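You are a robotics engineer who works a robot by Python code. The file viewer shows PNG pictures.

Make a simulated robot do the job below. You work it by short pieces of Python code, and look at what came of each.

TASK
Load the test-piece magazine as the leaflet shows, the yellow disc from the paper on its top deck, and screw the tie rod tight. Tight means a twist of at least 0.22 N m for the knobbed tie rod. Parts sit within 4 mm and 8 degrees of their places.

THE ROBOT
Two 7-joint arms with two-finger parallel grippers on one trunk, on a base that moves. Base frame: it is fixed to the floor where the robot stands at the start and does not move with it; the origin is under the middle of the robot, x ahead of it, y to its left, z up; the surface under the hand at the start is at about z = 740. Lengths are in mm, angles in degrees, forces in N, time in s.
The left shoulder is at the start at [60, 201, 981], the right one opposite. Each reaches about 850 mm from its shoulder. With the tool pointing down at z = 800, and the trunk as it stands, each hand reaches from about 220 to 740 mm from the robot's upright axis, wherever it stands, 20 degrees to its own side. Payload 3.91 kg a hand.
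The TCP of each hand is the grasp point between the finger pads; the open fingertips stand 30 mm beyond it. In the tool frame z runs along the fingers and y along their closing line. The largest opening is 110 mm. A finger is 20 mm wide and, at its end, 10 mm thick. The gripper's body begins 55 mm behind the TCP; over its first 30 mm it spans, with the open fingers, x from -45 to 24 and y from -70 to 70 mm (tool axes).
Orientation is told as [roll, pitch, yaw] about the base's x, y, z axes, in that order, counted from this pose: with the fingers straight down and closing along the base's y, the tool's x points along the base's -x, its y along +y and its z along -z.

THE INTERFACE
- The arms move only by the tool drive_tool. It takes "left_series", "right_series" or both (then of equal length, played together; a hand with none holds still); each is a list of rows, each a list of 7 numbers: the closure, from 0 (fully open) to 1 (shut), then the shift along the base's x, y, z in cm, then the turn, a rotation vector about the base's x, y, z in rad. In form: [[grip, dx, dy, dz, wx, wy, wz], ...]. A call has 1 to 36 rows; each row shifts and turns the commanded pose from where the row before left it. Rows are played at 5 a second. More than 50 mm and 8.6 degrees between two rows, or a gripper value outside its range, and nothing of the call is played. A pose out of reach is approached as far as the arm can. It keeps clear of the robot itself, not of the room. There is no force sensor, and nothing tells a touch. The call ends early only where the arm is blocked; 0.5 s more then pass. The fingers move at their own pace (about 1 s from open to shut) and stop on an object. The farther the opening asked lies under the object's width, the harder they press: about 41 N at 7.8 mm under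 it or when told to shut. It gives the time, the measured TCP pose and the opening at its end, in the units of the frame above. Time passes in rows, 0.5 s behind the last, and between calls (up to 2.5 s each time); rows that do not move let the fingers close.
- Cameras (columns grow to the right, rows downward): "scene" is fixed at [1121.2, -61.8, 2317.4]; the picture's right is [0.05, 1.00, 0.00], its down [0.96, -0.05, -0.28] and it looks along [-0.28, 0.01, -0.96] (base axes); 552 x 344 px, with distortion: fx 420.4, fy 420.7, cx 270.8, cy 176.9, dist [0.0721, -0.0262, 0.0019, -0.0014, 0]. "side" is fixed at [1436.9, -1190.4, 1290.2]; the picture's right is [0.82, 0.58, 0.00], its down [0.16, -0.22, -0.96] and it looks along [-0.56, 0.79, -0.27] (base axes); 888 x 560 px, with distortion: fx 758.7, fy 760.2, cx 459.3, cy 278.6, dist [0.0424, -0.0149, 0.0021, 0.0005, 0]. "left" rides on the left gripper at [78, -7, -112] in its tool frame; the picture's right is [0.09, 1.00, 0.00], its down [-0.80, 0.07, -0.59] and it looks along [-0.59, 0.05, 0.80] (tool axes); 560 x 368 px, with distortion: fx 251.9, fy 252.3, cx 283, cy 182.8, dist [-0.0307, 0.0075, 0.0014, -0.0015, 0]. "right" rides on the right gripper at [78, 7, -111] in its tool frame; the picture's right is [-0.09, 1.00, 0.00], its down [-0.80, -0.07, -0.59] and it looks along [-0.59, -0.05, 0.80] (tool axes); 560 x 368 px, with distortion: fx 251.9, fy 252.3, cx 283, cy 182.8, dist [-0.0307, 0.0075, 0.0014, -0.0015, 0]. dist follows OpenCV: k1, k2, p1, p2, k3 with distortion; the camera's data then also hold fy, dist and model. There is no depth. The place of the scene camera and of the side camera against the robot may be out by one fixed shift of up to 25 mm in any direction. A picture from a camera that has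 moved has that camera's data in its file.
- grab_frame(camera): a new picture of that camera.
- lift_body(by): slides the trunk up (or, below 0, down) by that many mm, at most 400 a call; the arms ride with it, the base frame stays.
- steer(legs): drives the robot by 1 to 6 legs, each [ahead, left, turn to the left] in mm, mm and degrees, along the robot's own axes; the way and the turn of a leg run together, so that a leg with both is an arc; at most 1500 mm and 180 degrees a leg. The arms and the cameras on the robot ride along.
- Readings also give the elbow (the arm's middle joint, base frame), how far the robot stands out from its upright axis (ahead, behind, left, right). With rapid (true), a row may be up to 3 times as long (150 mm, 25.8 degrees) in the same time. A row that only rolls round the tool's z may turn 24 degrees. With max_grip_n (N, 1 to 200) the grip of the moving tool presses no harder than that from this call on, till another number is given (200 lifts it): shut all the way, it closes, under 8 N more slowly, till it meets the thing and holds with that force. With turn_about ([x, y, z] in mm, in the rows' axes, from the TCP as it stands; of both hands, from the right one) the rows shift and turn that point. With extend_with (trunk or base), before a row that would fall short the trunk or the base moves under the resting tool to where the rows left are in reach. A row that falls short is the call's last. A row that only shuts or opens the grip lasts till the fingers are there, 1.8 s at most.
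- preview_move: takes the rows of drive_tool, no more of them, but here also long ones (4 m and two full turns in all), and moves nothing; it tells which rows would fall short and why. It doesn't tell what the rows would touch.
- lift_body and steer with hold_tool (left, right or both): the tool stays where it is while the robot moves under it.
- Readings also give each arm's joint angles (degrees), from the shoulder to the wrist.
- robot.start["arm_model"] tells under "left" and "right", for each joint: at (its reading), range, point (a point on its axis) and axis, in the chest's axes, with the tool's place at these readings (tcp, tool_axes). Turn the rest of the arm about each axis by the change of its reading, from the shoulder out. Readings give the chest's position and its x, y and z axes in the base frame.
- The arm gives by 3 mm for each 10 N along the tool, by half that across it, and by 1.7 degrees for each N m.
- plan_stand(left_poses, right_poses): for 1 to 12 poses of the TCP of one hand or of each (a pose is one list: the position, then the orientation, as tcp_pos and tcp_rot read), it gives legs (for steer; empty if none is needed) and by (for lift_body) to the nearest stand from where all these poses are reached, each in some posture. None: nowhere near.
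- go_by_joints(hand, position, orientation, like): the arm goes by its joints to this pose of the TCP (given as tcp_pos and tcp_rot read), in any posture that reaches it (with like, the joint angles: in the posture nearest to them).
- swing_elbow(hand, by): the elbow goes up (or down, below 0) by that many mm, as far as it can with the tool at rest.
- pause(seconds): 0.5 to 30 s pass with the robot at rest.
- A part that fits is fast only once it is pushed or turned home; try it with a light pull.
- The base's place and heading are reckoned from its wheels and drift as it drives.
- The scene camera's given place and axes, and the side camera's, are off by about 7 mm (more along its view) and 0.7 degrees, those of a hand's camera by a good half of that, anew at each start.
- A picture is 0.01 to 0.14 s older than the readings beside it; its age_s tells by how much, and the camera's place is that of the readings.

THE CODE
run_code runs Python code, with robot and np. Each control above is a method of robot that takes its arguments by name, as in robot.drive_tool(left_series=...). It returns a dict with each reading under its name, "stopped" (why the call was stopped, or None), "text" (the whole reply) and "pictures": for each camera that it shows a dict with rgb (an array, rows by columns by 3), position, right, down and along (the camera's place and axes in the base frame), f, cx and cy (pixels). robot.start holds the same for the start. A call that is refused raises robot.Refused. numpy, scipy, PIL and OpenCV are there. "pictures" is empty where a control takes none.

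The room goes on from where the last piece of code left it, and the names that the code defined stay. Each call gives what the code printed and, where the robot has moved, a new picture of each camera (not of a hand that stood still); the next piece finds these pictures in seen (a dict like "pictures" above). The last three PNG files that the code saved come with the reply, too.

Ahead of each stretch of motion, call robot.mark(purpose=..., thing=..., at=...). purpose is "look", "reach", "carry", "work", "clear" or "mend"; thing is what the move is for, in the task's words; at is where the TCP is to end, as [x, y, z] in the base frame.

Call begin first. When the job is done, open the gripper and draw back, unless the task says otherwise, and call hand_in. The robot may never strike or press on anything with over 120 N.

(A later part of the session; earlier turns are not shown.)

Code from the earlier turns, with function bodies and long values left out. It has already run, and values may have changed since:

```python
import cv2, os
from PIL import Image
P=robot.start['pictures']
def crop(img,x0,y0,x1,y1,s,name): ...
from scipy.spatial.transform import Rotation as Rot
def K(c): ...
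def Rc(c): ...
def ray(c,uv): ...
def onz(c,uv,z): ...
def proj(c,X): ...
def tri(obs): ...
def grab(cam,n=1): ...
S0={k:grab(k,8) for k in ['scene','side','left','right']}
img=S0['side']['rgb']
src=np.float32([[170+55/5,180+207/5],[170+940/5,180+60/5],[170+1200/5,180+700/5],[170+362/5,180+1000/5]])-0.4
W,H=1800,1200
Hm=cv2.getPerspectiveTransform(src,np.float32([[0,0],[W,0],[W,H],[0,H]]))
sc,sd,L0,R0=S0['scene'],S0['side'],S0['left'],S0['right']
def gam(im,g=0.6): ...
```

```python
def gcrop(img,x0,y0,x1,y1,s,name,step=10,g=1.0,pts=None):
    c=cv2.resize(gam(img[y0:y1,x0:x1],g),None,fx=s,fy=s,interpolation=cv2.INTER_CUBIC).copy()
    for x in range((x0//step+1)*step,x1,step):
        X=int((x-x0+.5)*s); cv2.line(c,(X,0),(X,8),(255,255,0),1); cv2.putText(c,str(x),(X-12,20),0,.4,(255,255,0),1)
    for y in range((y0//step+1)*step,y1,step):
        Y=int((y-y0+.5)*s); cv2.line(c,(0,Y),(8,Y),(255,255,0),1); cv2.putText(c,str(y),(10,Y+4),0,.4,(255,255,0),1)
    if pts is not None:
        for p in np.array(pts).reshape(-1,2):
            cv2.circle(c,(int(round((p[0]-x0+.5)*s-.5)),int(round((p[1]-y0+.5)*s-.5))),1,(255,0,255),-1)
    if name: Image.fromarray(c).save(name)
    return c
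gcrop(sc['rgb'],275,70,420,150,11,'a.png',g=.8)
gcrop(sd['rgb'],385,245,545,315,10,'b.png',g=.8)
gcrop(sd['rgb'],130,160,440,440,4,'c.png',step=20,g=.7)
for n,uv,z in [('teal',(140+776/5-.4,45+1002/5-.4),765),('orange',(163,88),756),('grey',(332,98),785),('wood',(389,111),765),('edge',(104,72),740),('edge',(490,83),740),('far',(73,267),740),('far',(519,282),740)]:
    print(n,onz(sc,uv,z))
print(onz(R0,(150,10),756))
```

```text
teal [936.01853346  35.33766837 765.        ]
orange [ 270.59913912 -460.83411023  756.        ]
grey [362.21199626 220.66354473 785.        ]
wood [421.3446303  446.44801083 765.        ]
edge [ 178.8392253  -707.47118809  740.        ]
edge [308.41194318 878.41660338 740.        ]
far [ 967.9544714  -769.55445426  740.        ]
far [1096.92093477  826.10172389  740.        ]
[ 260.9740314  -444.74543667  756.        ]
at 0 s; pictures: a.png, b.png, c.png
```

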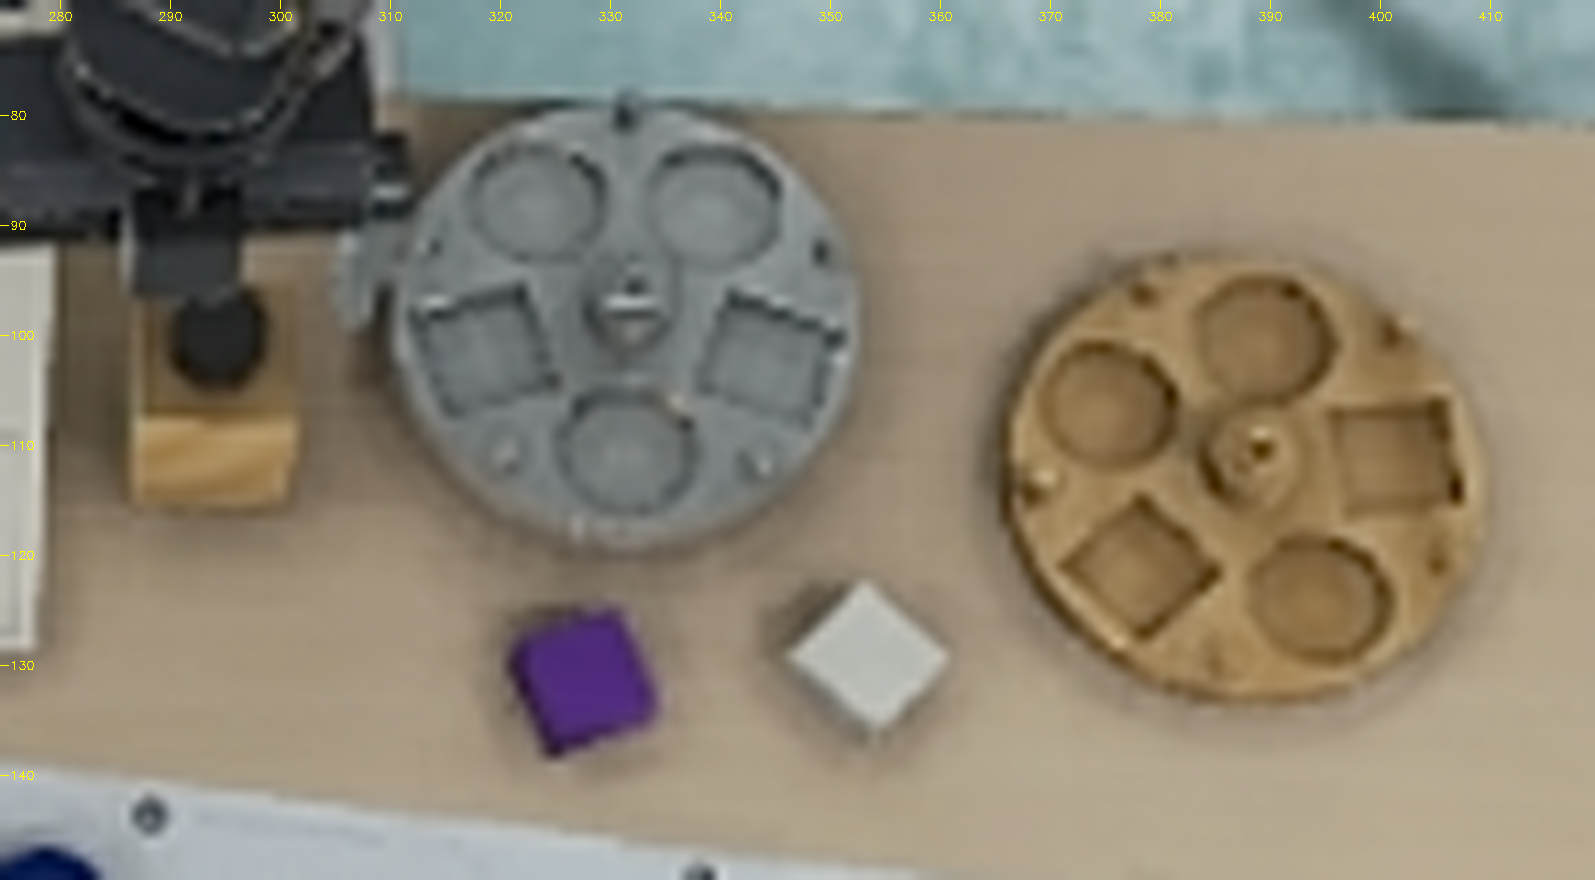

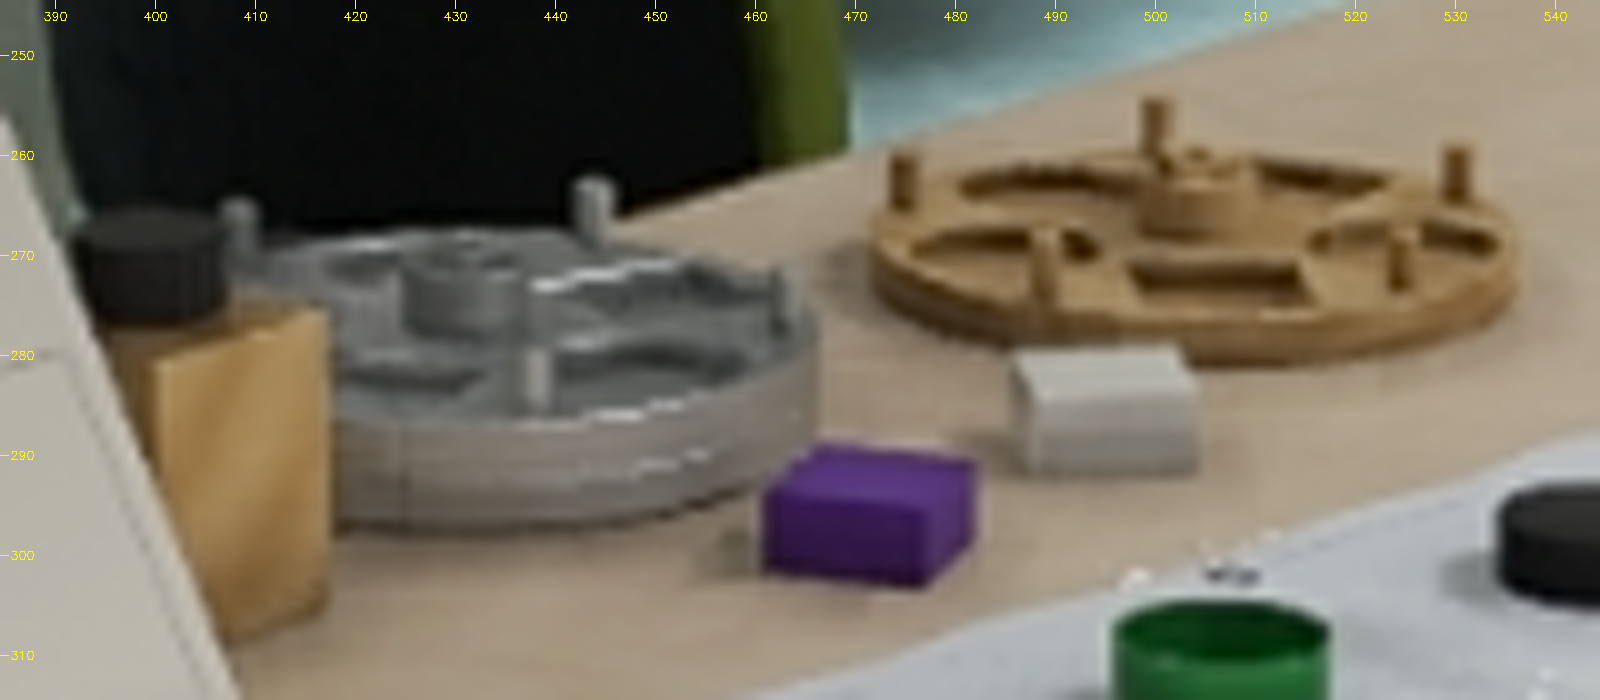

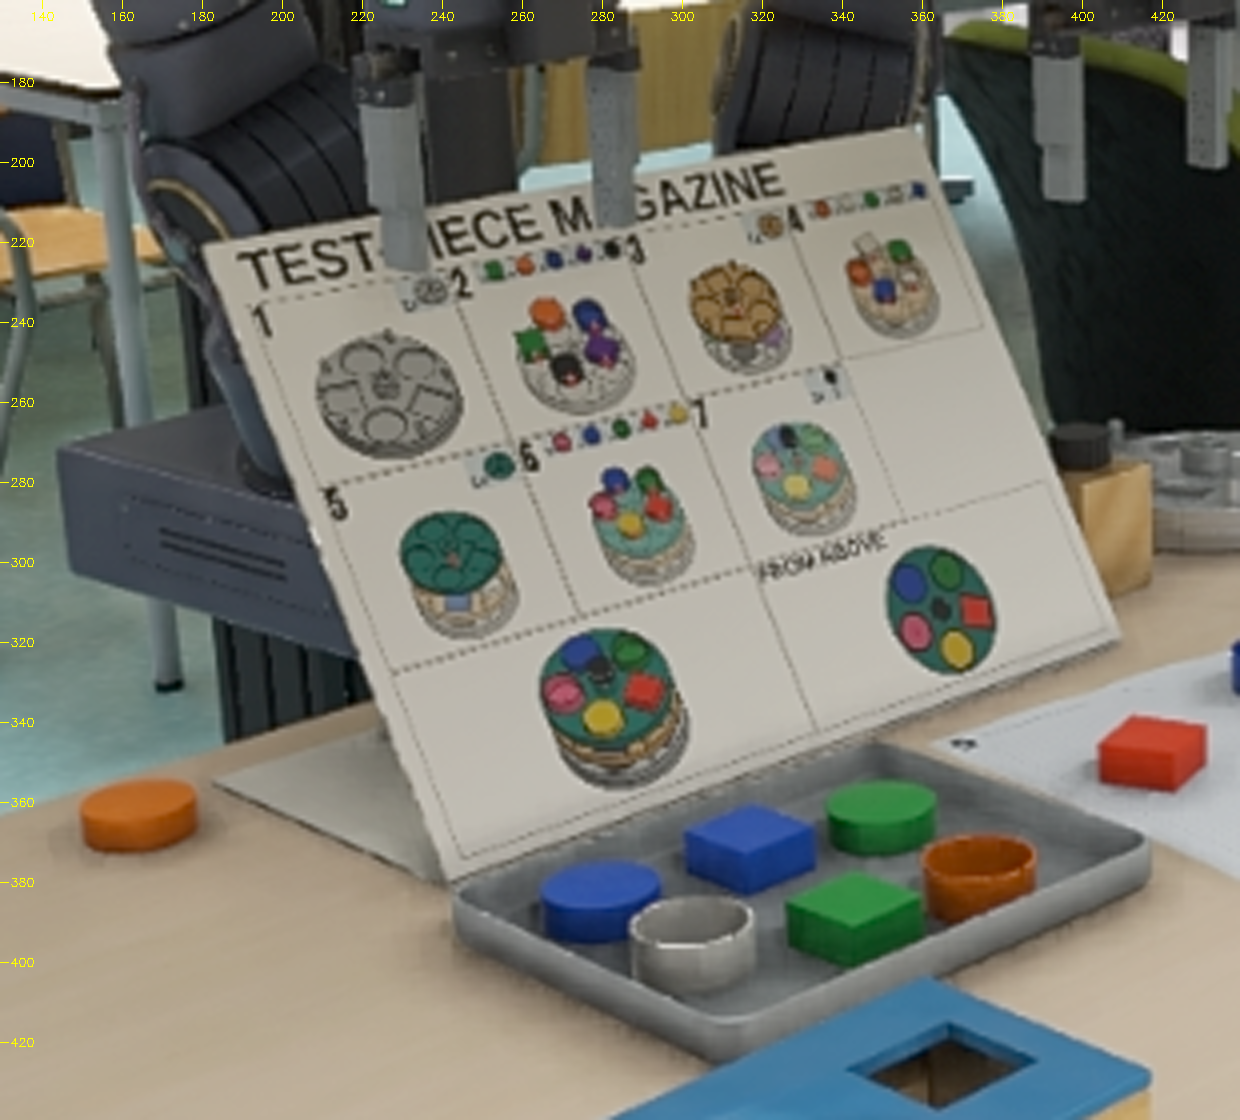

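```python
gcrop(sc['rgb'],150,0,345,135,8,'a.png',g=.55)
gcrop(R0['rgb'],170,120,440,250,6,'b.png',g=.7)
gcrop(L0['rgb'],0,30,420,240,4,'c.png',step=20,g=.7)
```

```text
at 0 s; pictures: a.png, b.png, c.png
```

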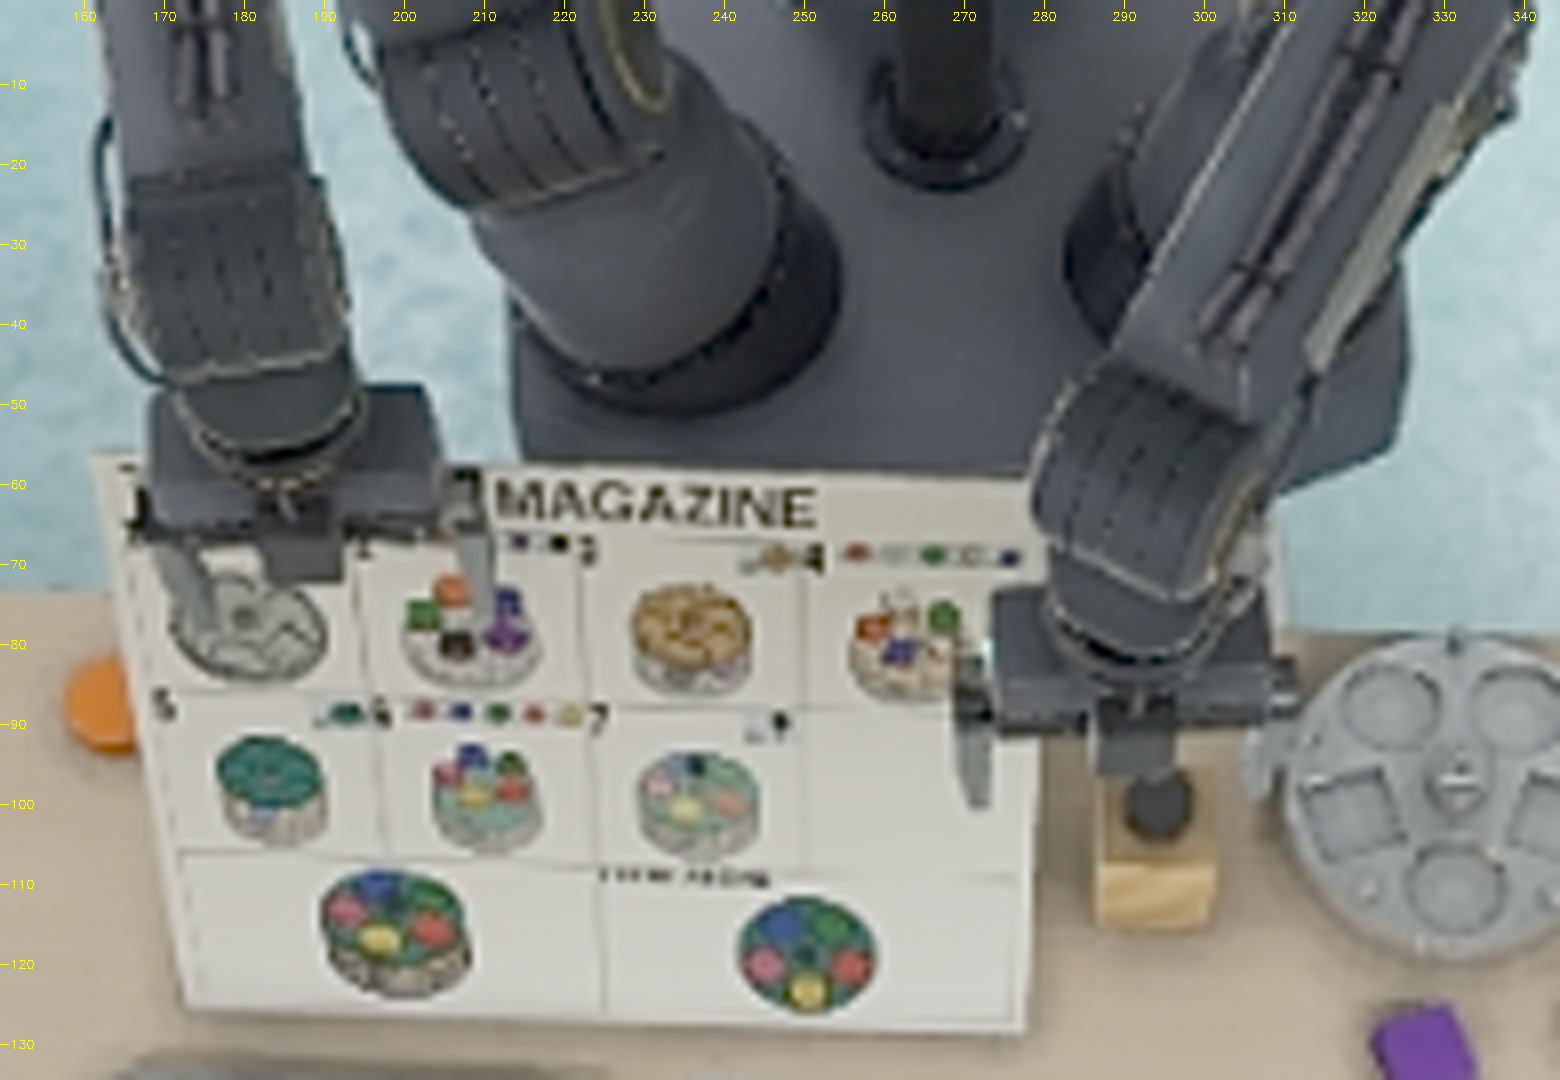

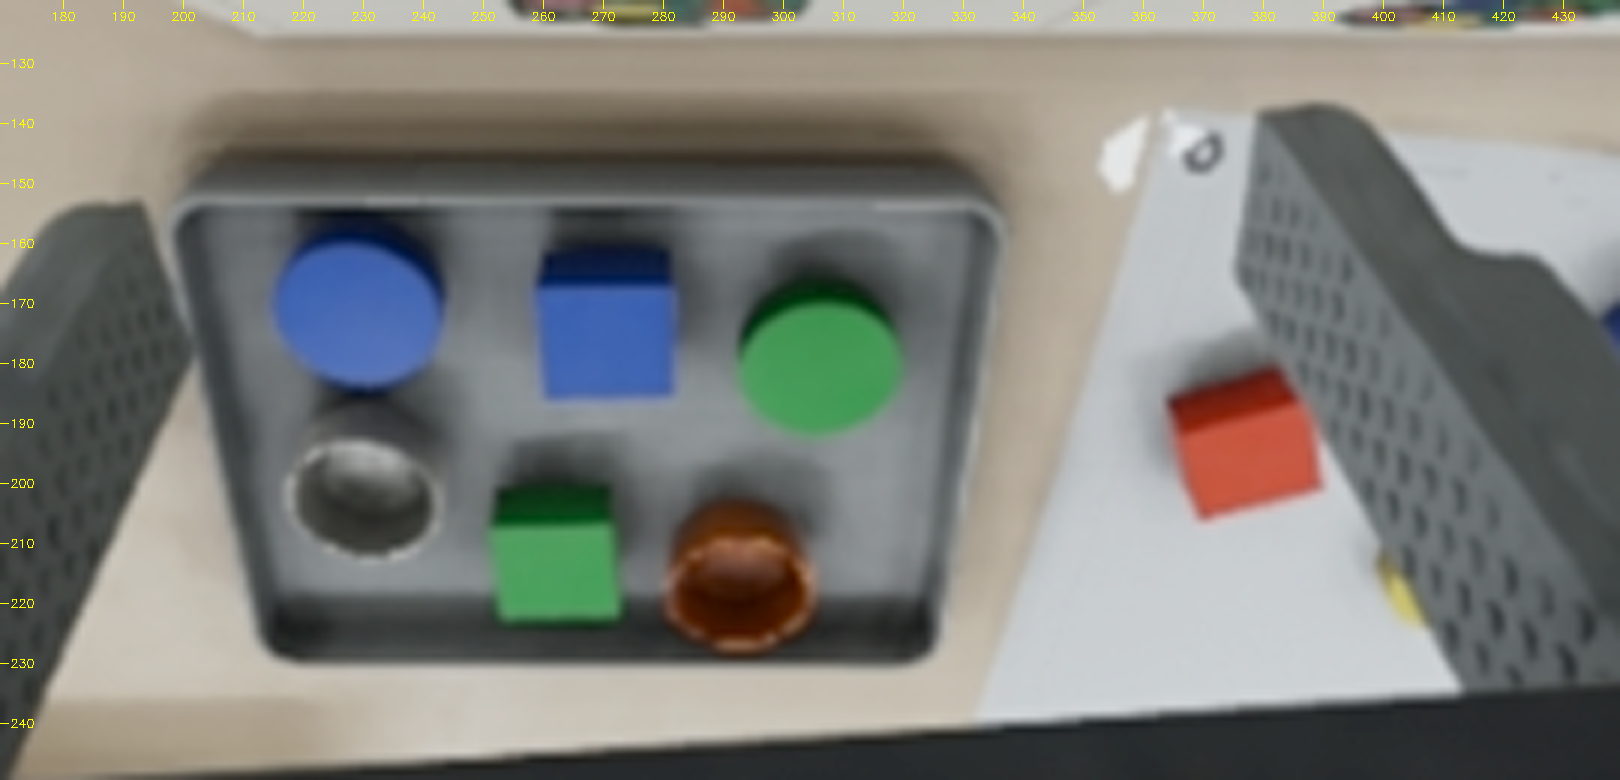

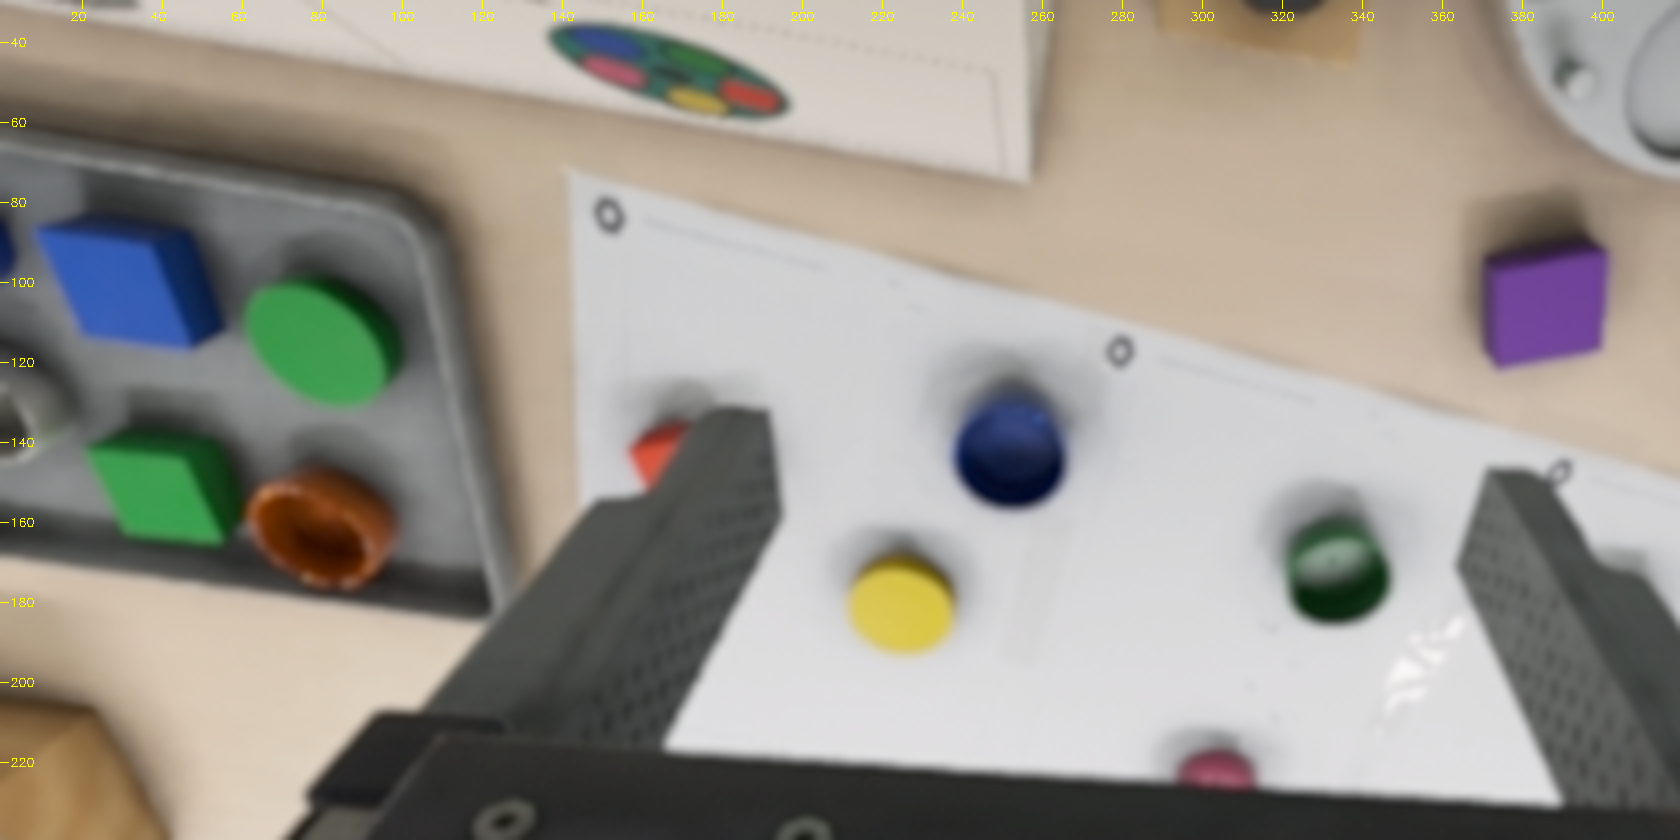

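```python
gcrop(sc['rgb'],150,125,395,280,7,'a.png',g=.8)
gcrop(sd['rgb'],385,280,680,400,6,'b.png',g=.8)
gcrop(sd['rgb'],200,20,460,250,5,'c.png',step=20,g=.5)
```

```text
at 0 s; pictures: a.png, b.png, c.png
```

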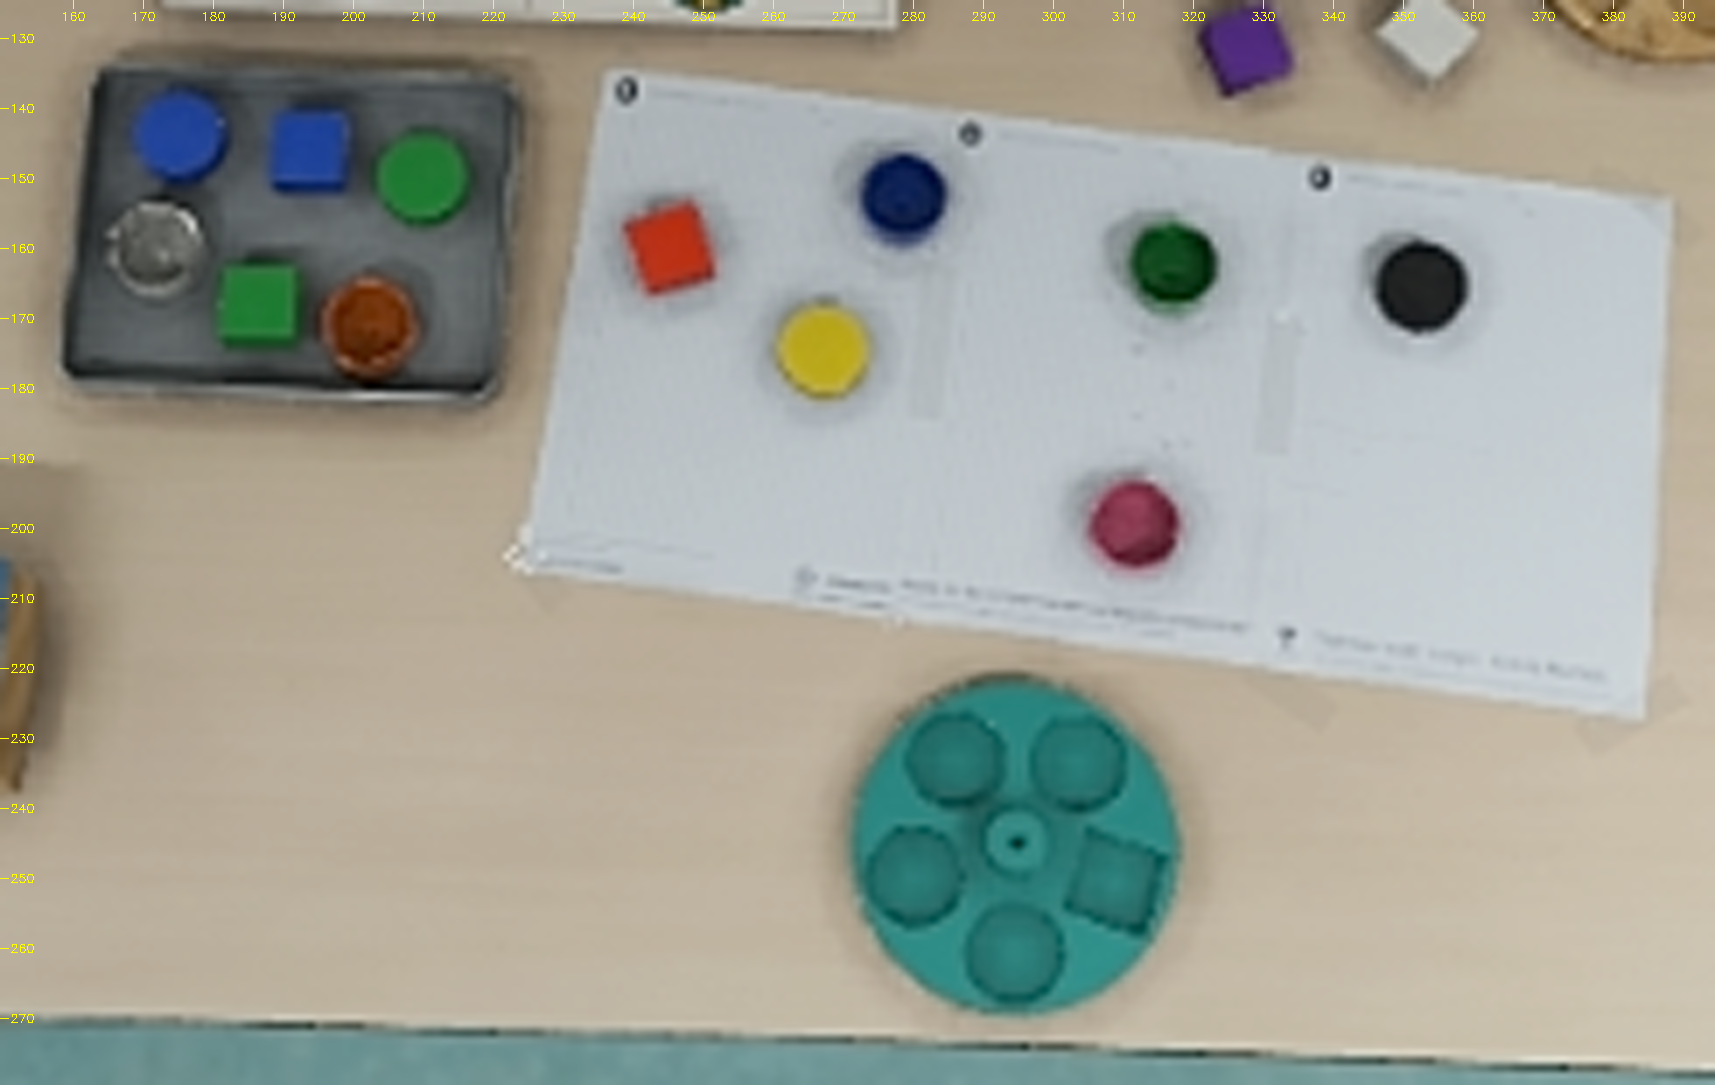

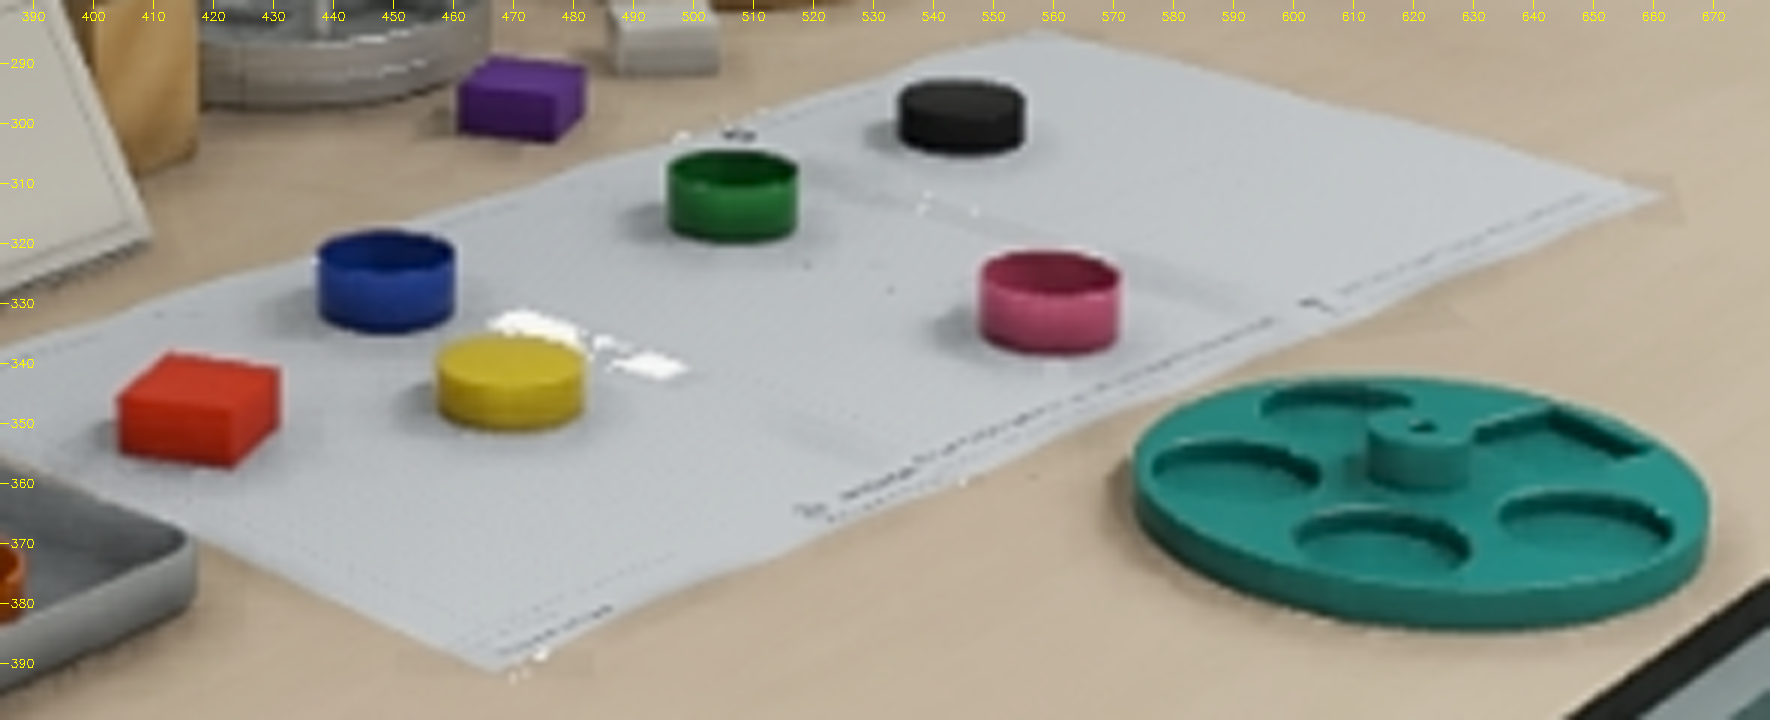

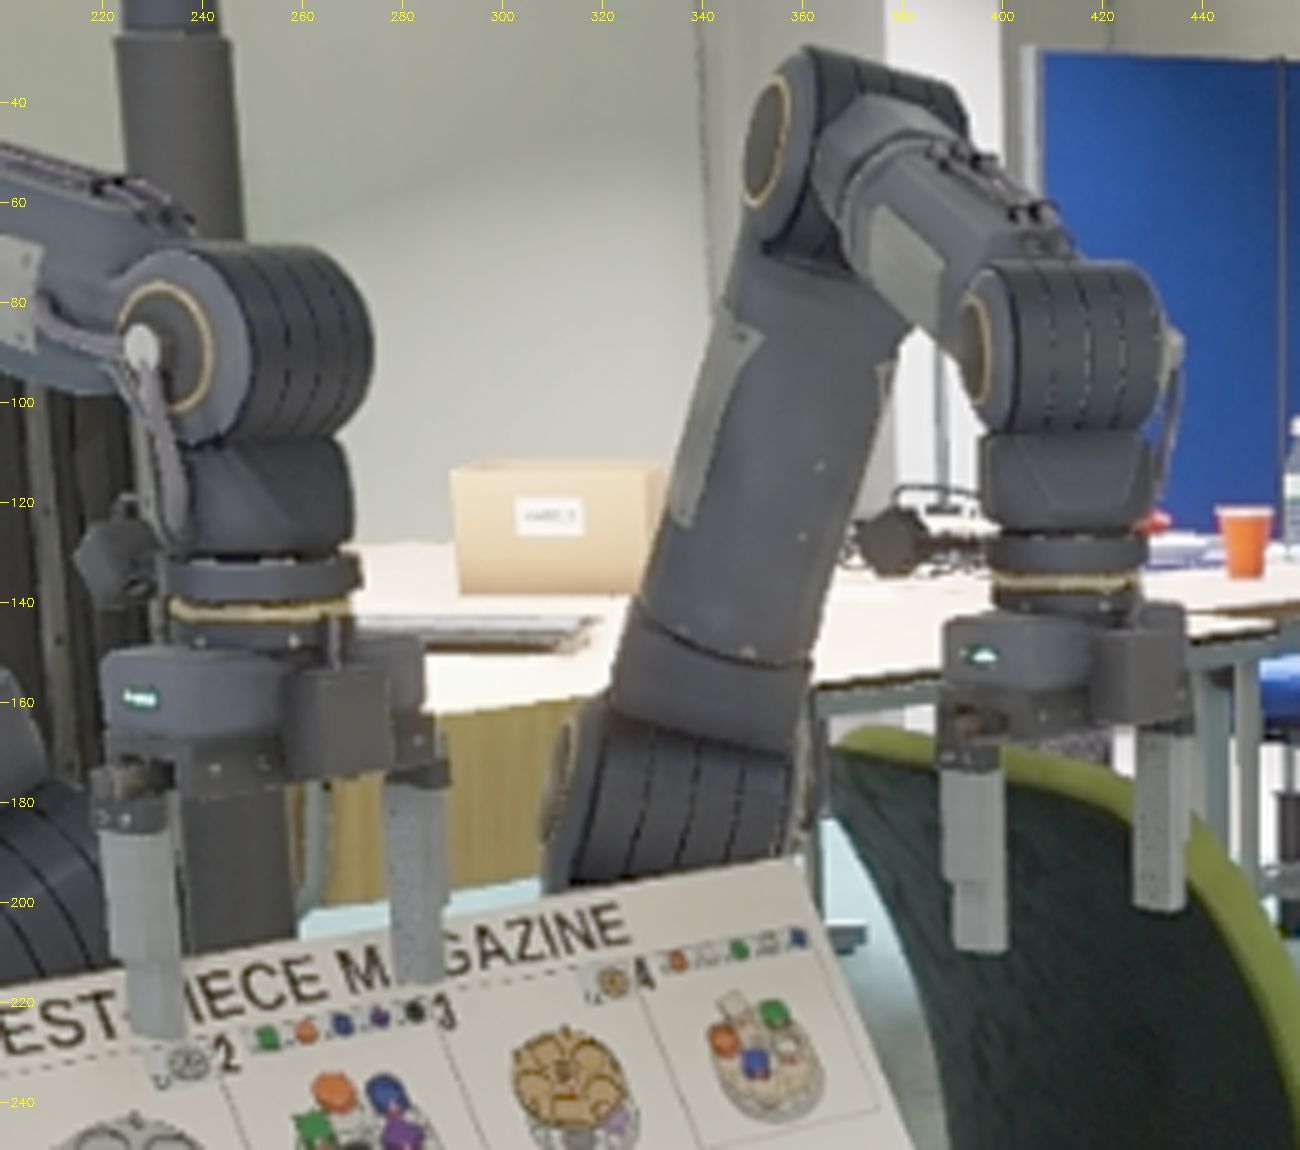

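```python
from scipy.optimize import least_squares
np.set_printoptions(precision=2,suppress=True,linewidth=160)
R0T=np.diag([-1.,1,-1])
def RT(rpy): return Rot.from_euler('xyz',rpy,degrees=True).as_matrix()@R0T
def corr(c,d):
    c2={k:v for k,v in c.items() if k!='all'}; R=Rc(c); U,_,Vt=np.linalg.svd(R); R=U@Vt
    Rn=Rot.from_rotvec(np.radians(d[3:6])).as_matrix().T@R
    c2['position']=np.array(c['position'])+np.array(d[:3])@R
    c2['right'],c2['down'],c2['along']=Rn; return c2
def px(x0,y0,s): return lambda X,Y:(x0+X/s-.5,y0+Y/s-.5)
a1=px(150,0,8);a2=px(150,125,7);a3=px(275,70,11)
d1=px(130,160,4);d2=px(385,280,6);d3=px(385,245,10);d4=px(200,20,5)
r1=px(170,120,6);r2=px(0,0,3);l1=px(0,30,4);l2=px(200,0,4)
OB={
'lfTL':dict(scene=a1(90,452),side=d1(203,244),right=r2(87,140)),
'lfBL':dict(scene=a1(186,1008),side=d1(452,878),right=r2(640,378)),
'lfBR':dict(scene=a1(1026,1031),side=d1(1120,636),right=r2(1408,377),left=l1(1030,183)),
'lfY':dict(scene=a1(809,993),side=d1(957,650),left=l1(697,101)),
'm1':dict(scene=a2(626,90),side=d1(964,743),right=r1(1203,152),left=l1(609,214)),
'm2':dict(scene=a2(970,133),left=l1(1120,351),right=r2(1427,467)),
'm3':dict(scene=a2(1320,177),side=d2(738,134),left=l1(1559,473)),
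'pTR':dict(scene=a2(1674,201),side=d2(1035,28),left=l2(1140,677)),
'pBR':dict(scene=a2(1644,719),side=d2(1663,195)),
'pTL':dict(scene=a2(604,69),side=d1(930,742),left=l1(566,168)),
'bluedisc':dict(scene=a2(180,133),side=d1(601,885),right=r1(359,314)),
'greendisc':dict(scene=a2(421,176),side=d1(882,802),right=r1(821,368),left=l1(317,343)),
'bluesq':dict(scene=a2(308,147),side=d1(751,833),right=r1(607,342),left=l1(116,286)),
'greensq':dict(scene=a2(257,301),side=d1(856,902),right=r1(557,573),left=l1(158,497)),
'silver':dict(scene=a2(154,246),side=d1(692,921),right=r1(364,498)),
'orangecap':dict(scene=a2(368,326),side=d1(979,857),right=r1(742,594),left=l1(314,535)),
'red':dict(scene=a2(670,247),side=d2(201,379),right=r1(1249,459)),
'yellow':dict(scene=a2(823,348),side=d2(511,357),left=l1(901,610)),
'bluecap':dict(scene=a2(905,194),side=d2(386,251),left=l1(1010,456)),
'greencap':dict(scene=a2(1174,262),side=d2(733,169),left=l1(1339,578)),
'black':dict(scene=a2(1422,284),side=d2(962,97)),
'pink':dict(scene=a2(1137,521),side=d2(1050,273)),
'purple':dict(scene=a3(587,677),side=d3(871,478),left=l2(752,428)),
'white':dict(scene=a3(870,655),side=d3(1105,373),left=l2(1008,450)),
'tealhub':dict(scene=a2(1017,842),side=d2(1423,427)),
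'woodhub':dict(scene=a3(1260,449),side=d3(1197,155)),
'greyhub':dict(scene=a3(634,285),side=d3(467,243),left=l2(1040,2)),
'knob':dict(scene=a3(220,336),side=d3(153,229),left=l2(487,62)),
'blockFR':dict(scene=a3(298,420),side=d3(328,313),left=l2(553,186)),
'blockFL':dict(scene=a3(133,416),side=d3(160,362),left=l2(362,148)),
'orange':dict(scene=a1(110,703),side=d1(139,800),right=r2(447,10)),
'pinA':dict(side=d3(538,350),left=l2(778,203)),
'pinB':dict(side=d3(783,270),left=l2(1042,263)),
}
st=robot.start
def tw(h,p,s=None):
    s=s or st
    return np.array(s[h+'_tcp_pos'])+RT(s[h+'_tcp_rot'])@np.array(p,float)
KN=[('left',tw('left',(10,-54.9,30)),l1(768,411),.5),('left',tw('left',(-10,-54.9,30)),l1(783,517),.5),('left',tw('left',(10,54.9,30)),l1(1488,468),.5),('left',tw('left',(-10,54.9,30)),l1(1456,567),.5),
('right',tw('right',(10,-55,30)),r1(142,202),.5),('right',tw('right',(-10,-55,30)),r1(196,355),.5),('right',tw('right',(10,55,30)),r1(1257,113),.5),('right',tw('right',(-10,55,30)),r1(1235,275),.5),
('side',tw('right',(0,-60,30)),d4(160,1036),.7),('side',tw('right',(0,60,30)),d4(419,982),.7),('side',tw('left',(0,-60,30)),d4(982,950),.7),('side',tw('left',(0,60,30)),d4(1160,909),.7),
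('scene',tw('left',(0,-60,30)),a1(977,803),.7),('scene',tw('left',(0,60,30)),a1(1260,797),1),('scene',tw('right',(0,60,30)),a1(486,615),.7),('scene',tw('right',(0,-60,30)),a1(203,623),1)]
cams=['scene','side','left','right']; names=list(OB)
X0=np.array([tri([(S0[k],uv) for k,uv in OB[n].items()])[0] for n in names])
def res(x):
    C={k:corr(S0[k],x[6*i:6*i+6]) for i,k in enumerate(cams)}; X=x[24:].reshape(-1,3); r=[]
    for n,p in zip(names,X):
        for k,uv in OB[n].items(): r+=list((proj(C[k],p)[0]-uv)/.5)
    for k,p,uv,s in KN: r+=list((proj(C[k],p)[0]-uv)/s)
    r+=list(x[:12]/np.array([18,18,18,.7,.7,.7]*2))+list(x[12:24]/np.array([3,3,3,.4,.4,.4]*2))
    zs=[X[names.index(n)][2] for n in ['m1','m2','m3','pTR','pBR','pTL']]
    r+=list((zs-np.mean(zs))/.7)
    return np.array(r)
o=least_squares(res,np.r_[np.zeros(24),X0.ravel()],loss='soft_l1')
D={k:o.x[6*i:6*i+6] for i,k in enumerate(cams)}; print(D)
PX=dict(zip(names,o.x[24:].reshape(-1,3)))
C0={k:corr(S0[k],D[k]) for k in cams}
for n in names: print(n,PX[n],[ (k,np.round(proj(C0[k],PX[n])[0]-uv,1)) for k,uv in OB[n].items()])
for k,p,uv,s in KN: print(k,proj(C0[k],p)[0]-uv, proj(S0[k],p)[0]-uv)
```

```text
{'scene': array([  4.53, -16.81,  17.65,  -0.11,   0.22,   0.42]), 'side': array([-3.95,  6.72, 19.4 , -0.47, -0.02, -0.02]), 'left': array([ 0.97, -3.75,  3.5 , -0.35, -0.12, -0.23]), 'right': array([-2.62, -6.89,  7.69,  0.03,  0.24,  0.13])}
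lfTL [ 270.78 -390.85 1004.49] [('scene', array([-0.6,  0.2])), ('side', array([0.4, 0. ])), ('right', array([-0., -0.]))]
lfBL [ 419.89 -404.19  747.31] [('scene', array([0.2, 0.1])), ('side', array([-0., -0.])), ('right', array([-0.,  0.]))]
lfBR [455.69  11.53 746.72] [('scene', array([0.1, 0.3])), ('side', array([ 0.9, -0.4])), ('right', array([-0.2,  0.1])), ('left', array([-0.1, -0.8]))]
lfY [435.61 -96.01 764.85] [('scene', array([-0.1, -0. ])), ('side', array([0.4, 0. ])), ('left', array([-0.1, -0.1]))]
m1 [ 482.12 -144.82  740.29] [('scene', array([0.1, 0.2])), ('side', array([0.2, 0.1])), ('right', array([0.3, 0.1])), ('left', array([-0.4, -0.2]))]
m2 [519.05  48.59 740.42] [('scene', array([0.1, 0.2])), ('left', array([-0.1, -0.1])), ('right', array([0.1, 0. ]))]
m3 [556.11 242.55 740.51] [('scene', array([-0.1,  0.1])), ('side', array([0. , 0.1])), ('left', array([ 0.1, -0. ]))]
pTR [581.32 435.62 740.43] [('scene', array([-0.8,  0. ])), ('side', array([0.2, 0. ])), ('left', array([ 0.2, -0.1]))]
pBR [869.34 382.46 740.14] [('scene', array([-0.3, -0.2])), ('side', array([ 0.2, -0.4]))]
pTL [ 467.27 -156.12  740.67] [('scene', array([ 0.3, -0.2])), ('side', array([-0.9,  0.3])), ('left', array([0.2, 0.2]))]
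bluedisc [ 501.73 -392.65  760.57] [('scene', array([-0.2,  0.1])), ('side', array([ 0.1, -0.1])), ('right', array([-0. , -0.1]))]
greendisc [ 534.29 -258.36  759.67] [('scene', array([0.3, 0.1])), ('side', array([-0.2,  0.2])), ('right', array([ 0.3, -0.1])), ('left', array([-0.2,  0.2]))]
bluesq [ 516.04 -321.49  763.15] [('scene', array([-0.1,  0.4])), ('side', array([-0.4, -0.3])), ('right', array([-0. , -0.3])), ('left', array([0.2, 0.3]))]
greensq [ 606.51 -348.96  763.86] [('scene', array([0.1, 0.9])), ('side', array([ 0.5, -0.2])), ('right', array([-0.2, -0.1])), ('left', array([-0.2, -0.4]))]
silver [ 567.88 -404.31  765.57] [('scene', array([ 0.1, -0.2])), ('side', array([-0.1,  0.1])), ('right', array([0.1, 0.2]))]
orangecap [ 620.06 -288.64  765.41] [('scene', array([ 0.1, -0.2])), ('side', array([0.5, 0. ])), ('right', array([-0.1, -0.2])), ('left', array([-0.2, -0. ]))]
red [ 582.73 -124.    760.52] [('scene', array([-0.2, -0.1])), ('side', array([-0.3,  0.5])), ('right', array([0.6, 0.4]))]
yellow [644.77 -40.99 756.6 ] [('scene', array([ 0.3, -0.1])), ('side', array([-0.1,  0.1])), ('left', array([-0. ,  0.1]))]
bluecap [559.26   7.94 761.19] [('scene', array([-0.1, -0.2])), ('side', array([-0.2,  0.1])), ('left', array([0.1, 0.2]))]
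greencap [607.38 153.54 759.9 ] [('scene', array([-0.1, -0. ])), ('side', array([-0.5,  0.3])), ('left', array([0.3, 0.4]))]
black [626.82 289.7  756.39] [('scene', array([0., 0.])), ('side', array([-0., -0.]))]
pink [753.38 121.62 760.61] [('scene', array([0.1, 0.3])), ('side', array([-0.1, -0. ]))]
purple [479.97 207.26 758.51] [('scene', array([-0.1, -0.4])), ('side', array([-0. ,  0.2])), ('left', array([0. , 0.1]))]
white [478.65 308.21 758.35] [('scene', array([-0.3, -0.1])), ('side', array([-0.3,  0.5])), ('left', array([0.3, 0.3]))]
tealhub [920.85  43.96 768.8 ] [('scene', array([0.1, 0.2])), ('side', array([-0.1, -0. ]))]
woodhub [414.49 453.76 773.02] [('scene', array([0. , 0.1])), ('side', array([-0., -0.]))]
greyhub [345.39 233.45 788.66] [('scene', array([0.1, 0.3])), ('side', array([ 0.7, -0.3])), ('left', array([-0.2, -0.3]))]
knob [373.33  79.51 830.09] [('scene', array([ 0.1, -0.6])), ('side', array([0.2, 0.1])), ('left', array([-0.1,  0. ]))]
blockFR [401.31 105.71 809.53] [('scene', array([-0. ,  0.4])), ('side', array([-0. , -0.1])), ('left', array([ 0. , -0.1]))]
blockFL [396.96  51.42 810.3 ] [('scene', array([0.9, 0.4])), ('side', array([-0.1, -0.1])), ('left', array([-0.1, -0. ]))]
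orange [ 252.74 -439.92  755.97] [('scene', array([ 0.4, -0.5])), ('side', array([0.3, 0.2])), ('right', array([-0.2,  0. ]))]
pinA [402.52 181.29 782.58] [('side', array([-0.4,  0.1])), ('left', array([0.1, 0.1]))]
pinB [410.29 271.24 782.84] [('side', array([-0.,  0.])), ('left', array([0., 0.]))]
left [ 0.53 -1.03] [ 3.52 -4.08]
left [0.71 0.9 ] [ 3.4  -2.45]
left [-0.27 -0.99] [-1.49 -4.84]
left [-0.96  0.76] [-1.79 -3.3 ]
right [ 0.13 -0.54] [  1.55 -10.26]
right [0.34 0.95] [ 1.24 -9.38]
right [-0.06 -1.03] [ -7.92 -10.03]
right [-0.6   0.93] [-7.68 -8.75]
side [-0.59 -0.19] [ 0.3  10.61]
side [-0.21 -0.53] [-0.09 10.12]
side [-0.01 -0.97] [-1.37  9.4 ]
side [ 0.03 -1.45] [-1.72  8.79]
scene [ 0.37 -1.19] [ 3.8  -4.26]
scene [-0.27 -2.35] [ 2.76 -5.18]
scene [-0.81 -1.66] [ 3.59 -4.78]
scene [-0.36 -1.06] [ 4.54 -4.42]
at 0 s; pictures: none, as the robot has not moved
```

```python
from scipy.ndimage import map_coordinates, gaussian_filter
def circ(cx,cy,z,r,n=48,a0=0,a1=360):
    a=np.radians(np.linspace(a0,a1,n,endpoint=False)); P=np.c_[cx+r*np.cos(a),cy+r*np.sin(a),np.full(n,z)]
    return P,np.c_[-np.sin(a),np.cos(a),np.zeros(n)]
def sqr(cx,cy,z,s,ang,n=8,m=.8):
    P=[];T=[]
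    for k in range(4):
        a=np.radians(ang+90*k); u=np.array([np.cos(a),np.sin(a),0]); v=np.array([-u[1],u[0],0])
        for t in np.linspace(-m,m,n): P.append(np.array([cx,cy,z])+u*s/2+v*t*s/2); T.append(v)
    return np.array(P),np.array(T)
def cat(L): return np.vstack([l[0] for l in L]),np.vstack([l[1] for l in L])
def edges(c,P,T,w,sig=.6,thr=3):
    key='_f%g'%sig
    if key not in c: c[key]=[gaussian_filter(np.sqrt(c['rgb'][...,i].astype(float))*16,sig) for i in range(3)]
    u=proj(c,P); t=proj(c,P+T*.2)-u; t/=np.linalg.norm(t,axis=1)[:,None]+1e-9; nn=np.c_[t[:,1],-t[:,0]]
    s=np.arange(-w-.5,w+.51,.25); Q=u[:,None]+s[None,:,None]*nn[:,None]
    V=0
    Vs=np.stack([sum(map_coordinates(f,[Q[...,1]+o*t[:,1:2],Q[...,0]+o*t[:,0:1]],order=1,mode='nearest') for o in(-.7,0,.7))/3 for f in c[key]],-1)
    G=np.linalg.norm(Vs[:,4:]-Vs[:,:-4],axis=-1); ss=s[2:-2]
    Gw=G*np.exp(-.5*(ss/(w*1.2))**2); i=Gw.argmax(1); i0=np.clip(i,1,len(ss)-2); ar=np.arange(len(i))
    # local centroid
    off=np.zeros(len(i))
    for k in ar:
        j=i[k]
        while j+1<len(ss) and G[k,j+1]>G[k,j]: j+=1
        while j>0 and G[k,j-1]>G[k,j]: j-=1
        i[k]=j; lo=max(0,j-3);hi=min(len(ss),j+4); g=np.clip(G[k,lo:hi]-.6*G[k,j],0,None); off[k]=(g*ss[lo:hi]).sum()/(g.sum()+1e-9)
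    h,wd=c['rgb'].shape[:2]
    ok=(G[ar,i]>thr)&(i>0)&(i<len(ss)-1)&(u[:,0]>2)&(u[:,0]<wd-3)&(u[:,1]>2)&(u[:,1]<h-3)
    if 'mask' in c:
        ok&=~c['mask'][np.clip(u[:,1].round().astype(int),0,h-1),np.clip(u[:,0].round().astype(int),0,wd-1)]
    return u+off[:,None]*nn,nn,ok
def efit(model,x0,cs,ws=(3,2,1.5,1.5),prior=None,thr=3,vis=None,ret=False):
    x=np.array(x0,float)
    for w in ws:
        P,T=model(x); E=[]
        for c in cs:
            e,nn,ok=edges(c,P,T,w,thr=thr)
            if vis is not None: ok&=vis(c,P)
            E.append((e,nn,ok))
        def f(y):
            P,_=model(y); r=[((proj(c,P)-e)*nn).sum(1)[ok] for c,(e,nn,ok) in zip(cs,E)]
            if prior is not None: r.append((y-np.array(x0))/np.array(prior))
            return np.concatenate(r)
        o=least_squares(f,x,loss='cauchy',f_scale=.4); x=o.x
    q=(len(o.fun),round(float(np.median(abs(o.fun))),2))
    return (x,q,E) if ret else (x,q)
def show(c,P,name,pad=15,size=1200,g=.7,box=None):
    u=proj(c,P); h,w=c['rgb'].shape[:2]
    x0,y0=np.maximum(u.min(0)-pad,0).astype(int); x1,y1=np.minimum(u.max(0)+pad,[w,h]).astype(int)
    if box: x0,y0,x1,y1=box
    s=max(1,int(size/max(x1-x0,y1-y0)))
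    return gcrop(c['rgb'],x0,y0,x1,y1,s,name,step=20,g=g,pts=u)
# pocket k at angle th+72k
KIND=dict(grey='rsrrs',wood='srrsr',teal='rsrrr')
def deck(kind,cx,cy,z,th,Rp,rp,sp,Ro,outer=True,skip=()):
    L=[circ(cx,cy,z,Ro,90)] if outer else []
    for k,t in enumerate(KIND[kind]):
        if k in skip: continue
        a=np.radians(th+72*k); x,y=cx+Rp*np.cos(a),cy+Rp*np.sin(a)
        L.append(circ(x,y,z,rp,32) if t=='r' else sqr(x,y,z,sp,th+72*k))
    return cat(L)
xt,q=efit(lambda x:deck('teal',*x),[921,44,753,-5,59,26,44,87],[C0['scene'],C0['side']]);print('teal',xt,q)
xg,q=efit(lambda x:deck('grey',*x),[345,233,768,-5,59,26,44,87],[C0['scene'],C0['left']]);print('grey',xg,q)
xw,q=efit(lambda x:deck('wood',*x),[414,454,753,87,59,26,44,87],[C0['scene'],C0['left'],C0['side']]);print('wood',xw,q)
def hcat(L,name):
    h=max(i.shape[0] for i in L); Image.fromarray(np.hstack([np.pad(i,((0,h-i.shape[0]),(0,4),(0,0))) for i in L])).save(name)
hcat([show(C0[k],deck('teal',*xt)[0],None,size=800) for k in('scene','side')],'a.png')
hcat([show(C0[k],deck('grey',*xg)[0],None,size=800) for k in('scene','left')],'b.png')
hcat([show(C0[k],deck('wood',*xw)[0],None,size=700) for k in('scene','left','side')],'c.png')
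```

```text
teal [920.78  43.84 752.27  -5.03  55.13  25.67  45.63  85.25] (465, 0.26)
grey [344.28 233.26 765.5   -5.14  54.29  25.81  43.58  85.27] (351, 0.22)
wood [414.01 453.6  751.7   93.38  55.03  25.68  42.92  85.37] (522, 0.26)
at 0 s; pictures: a.png, b.png, c.png
```

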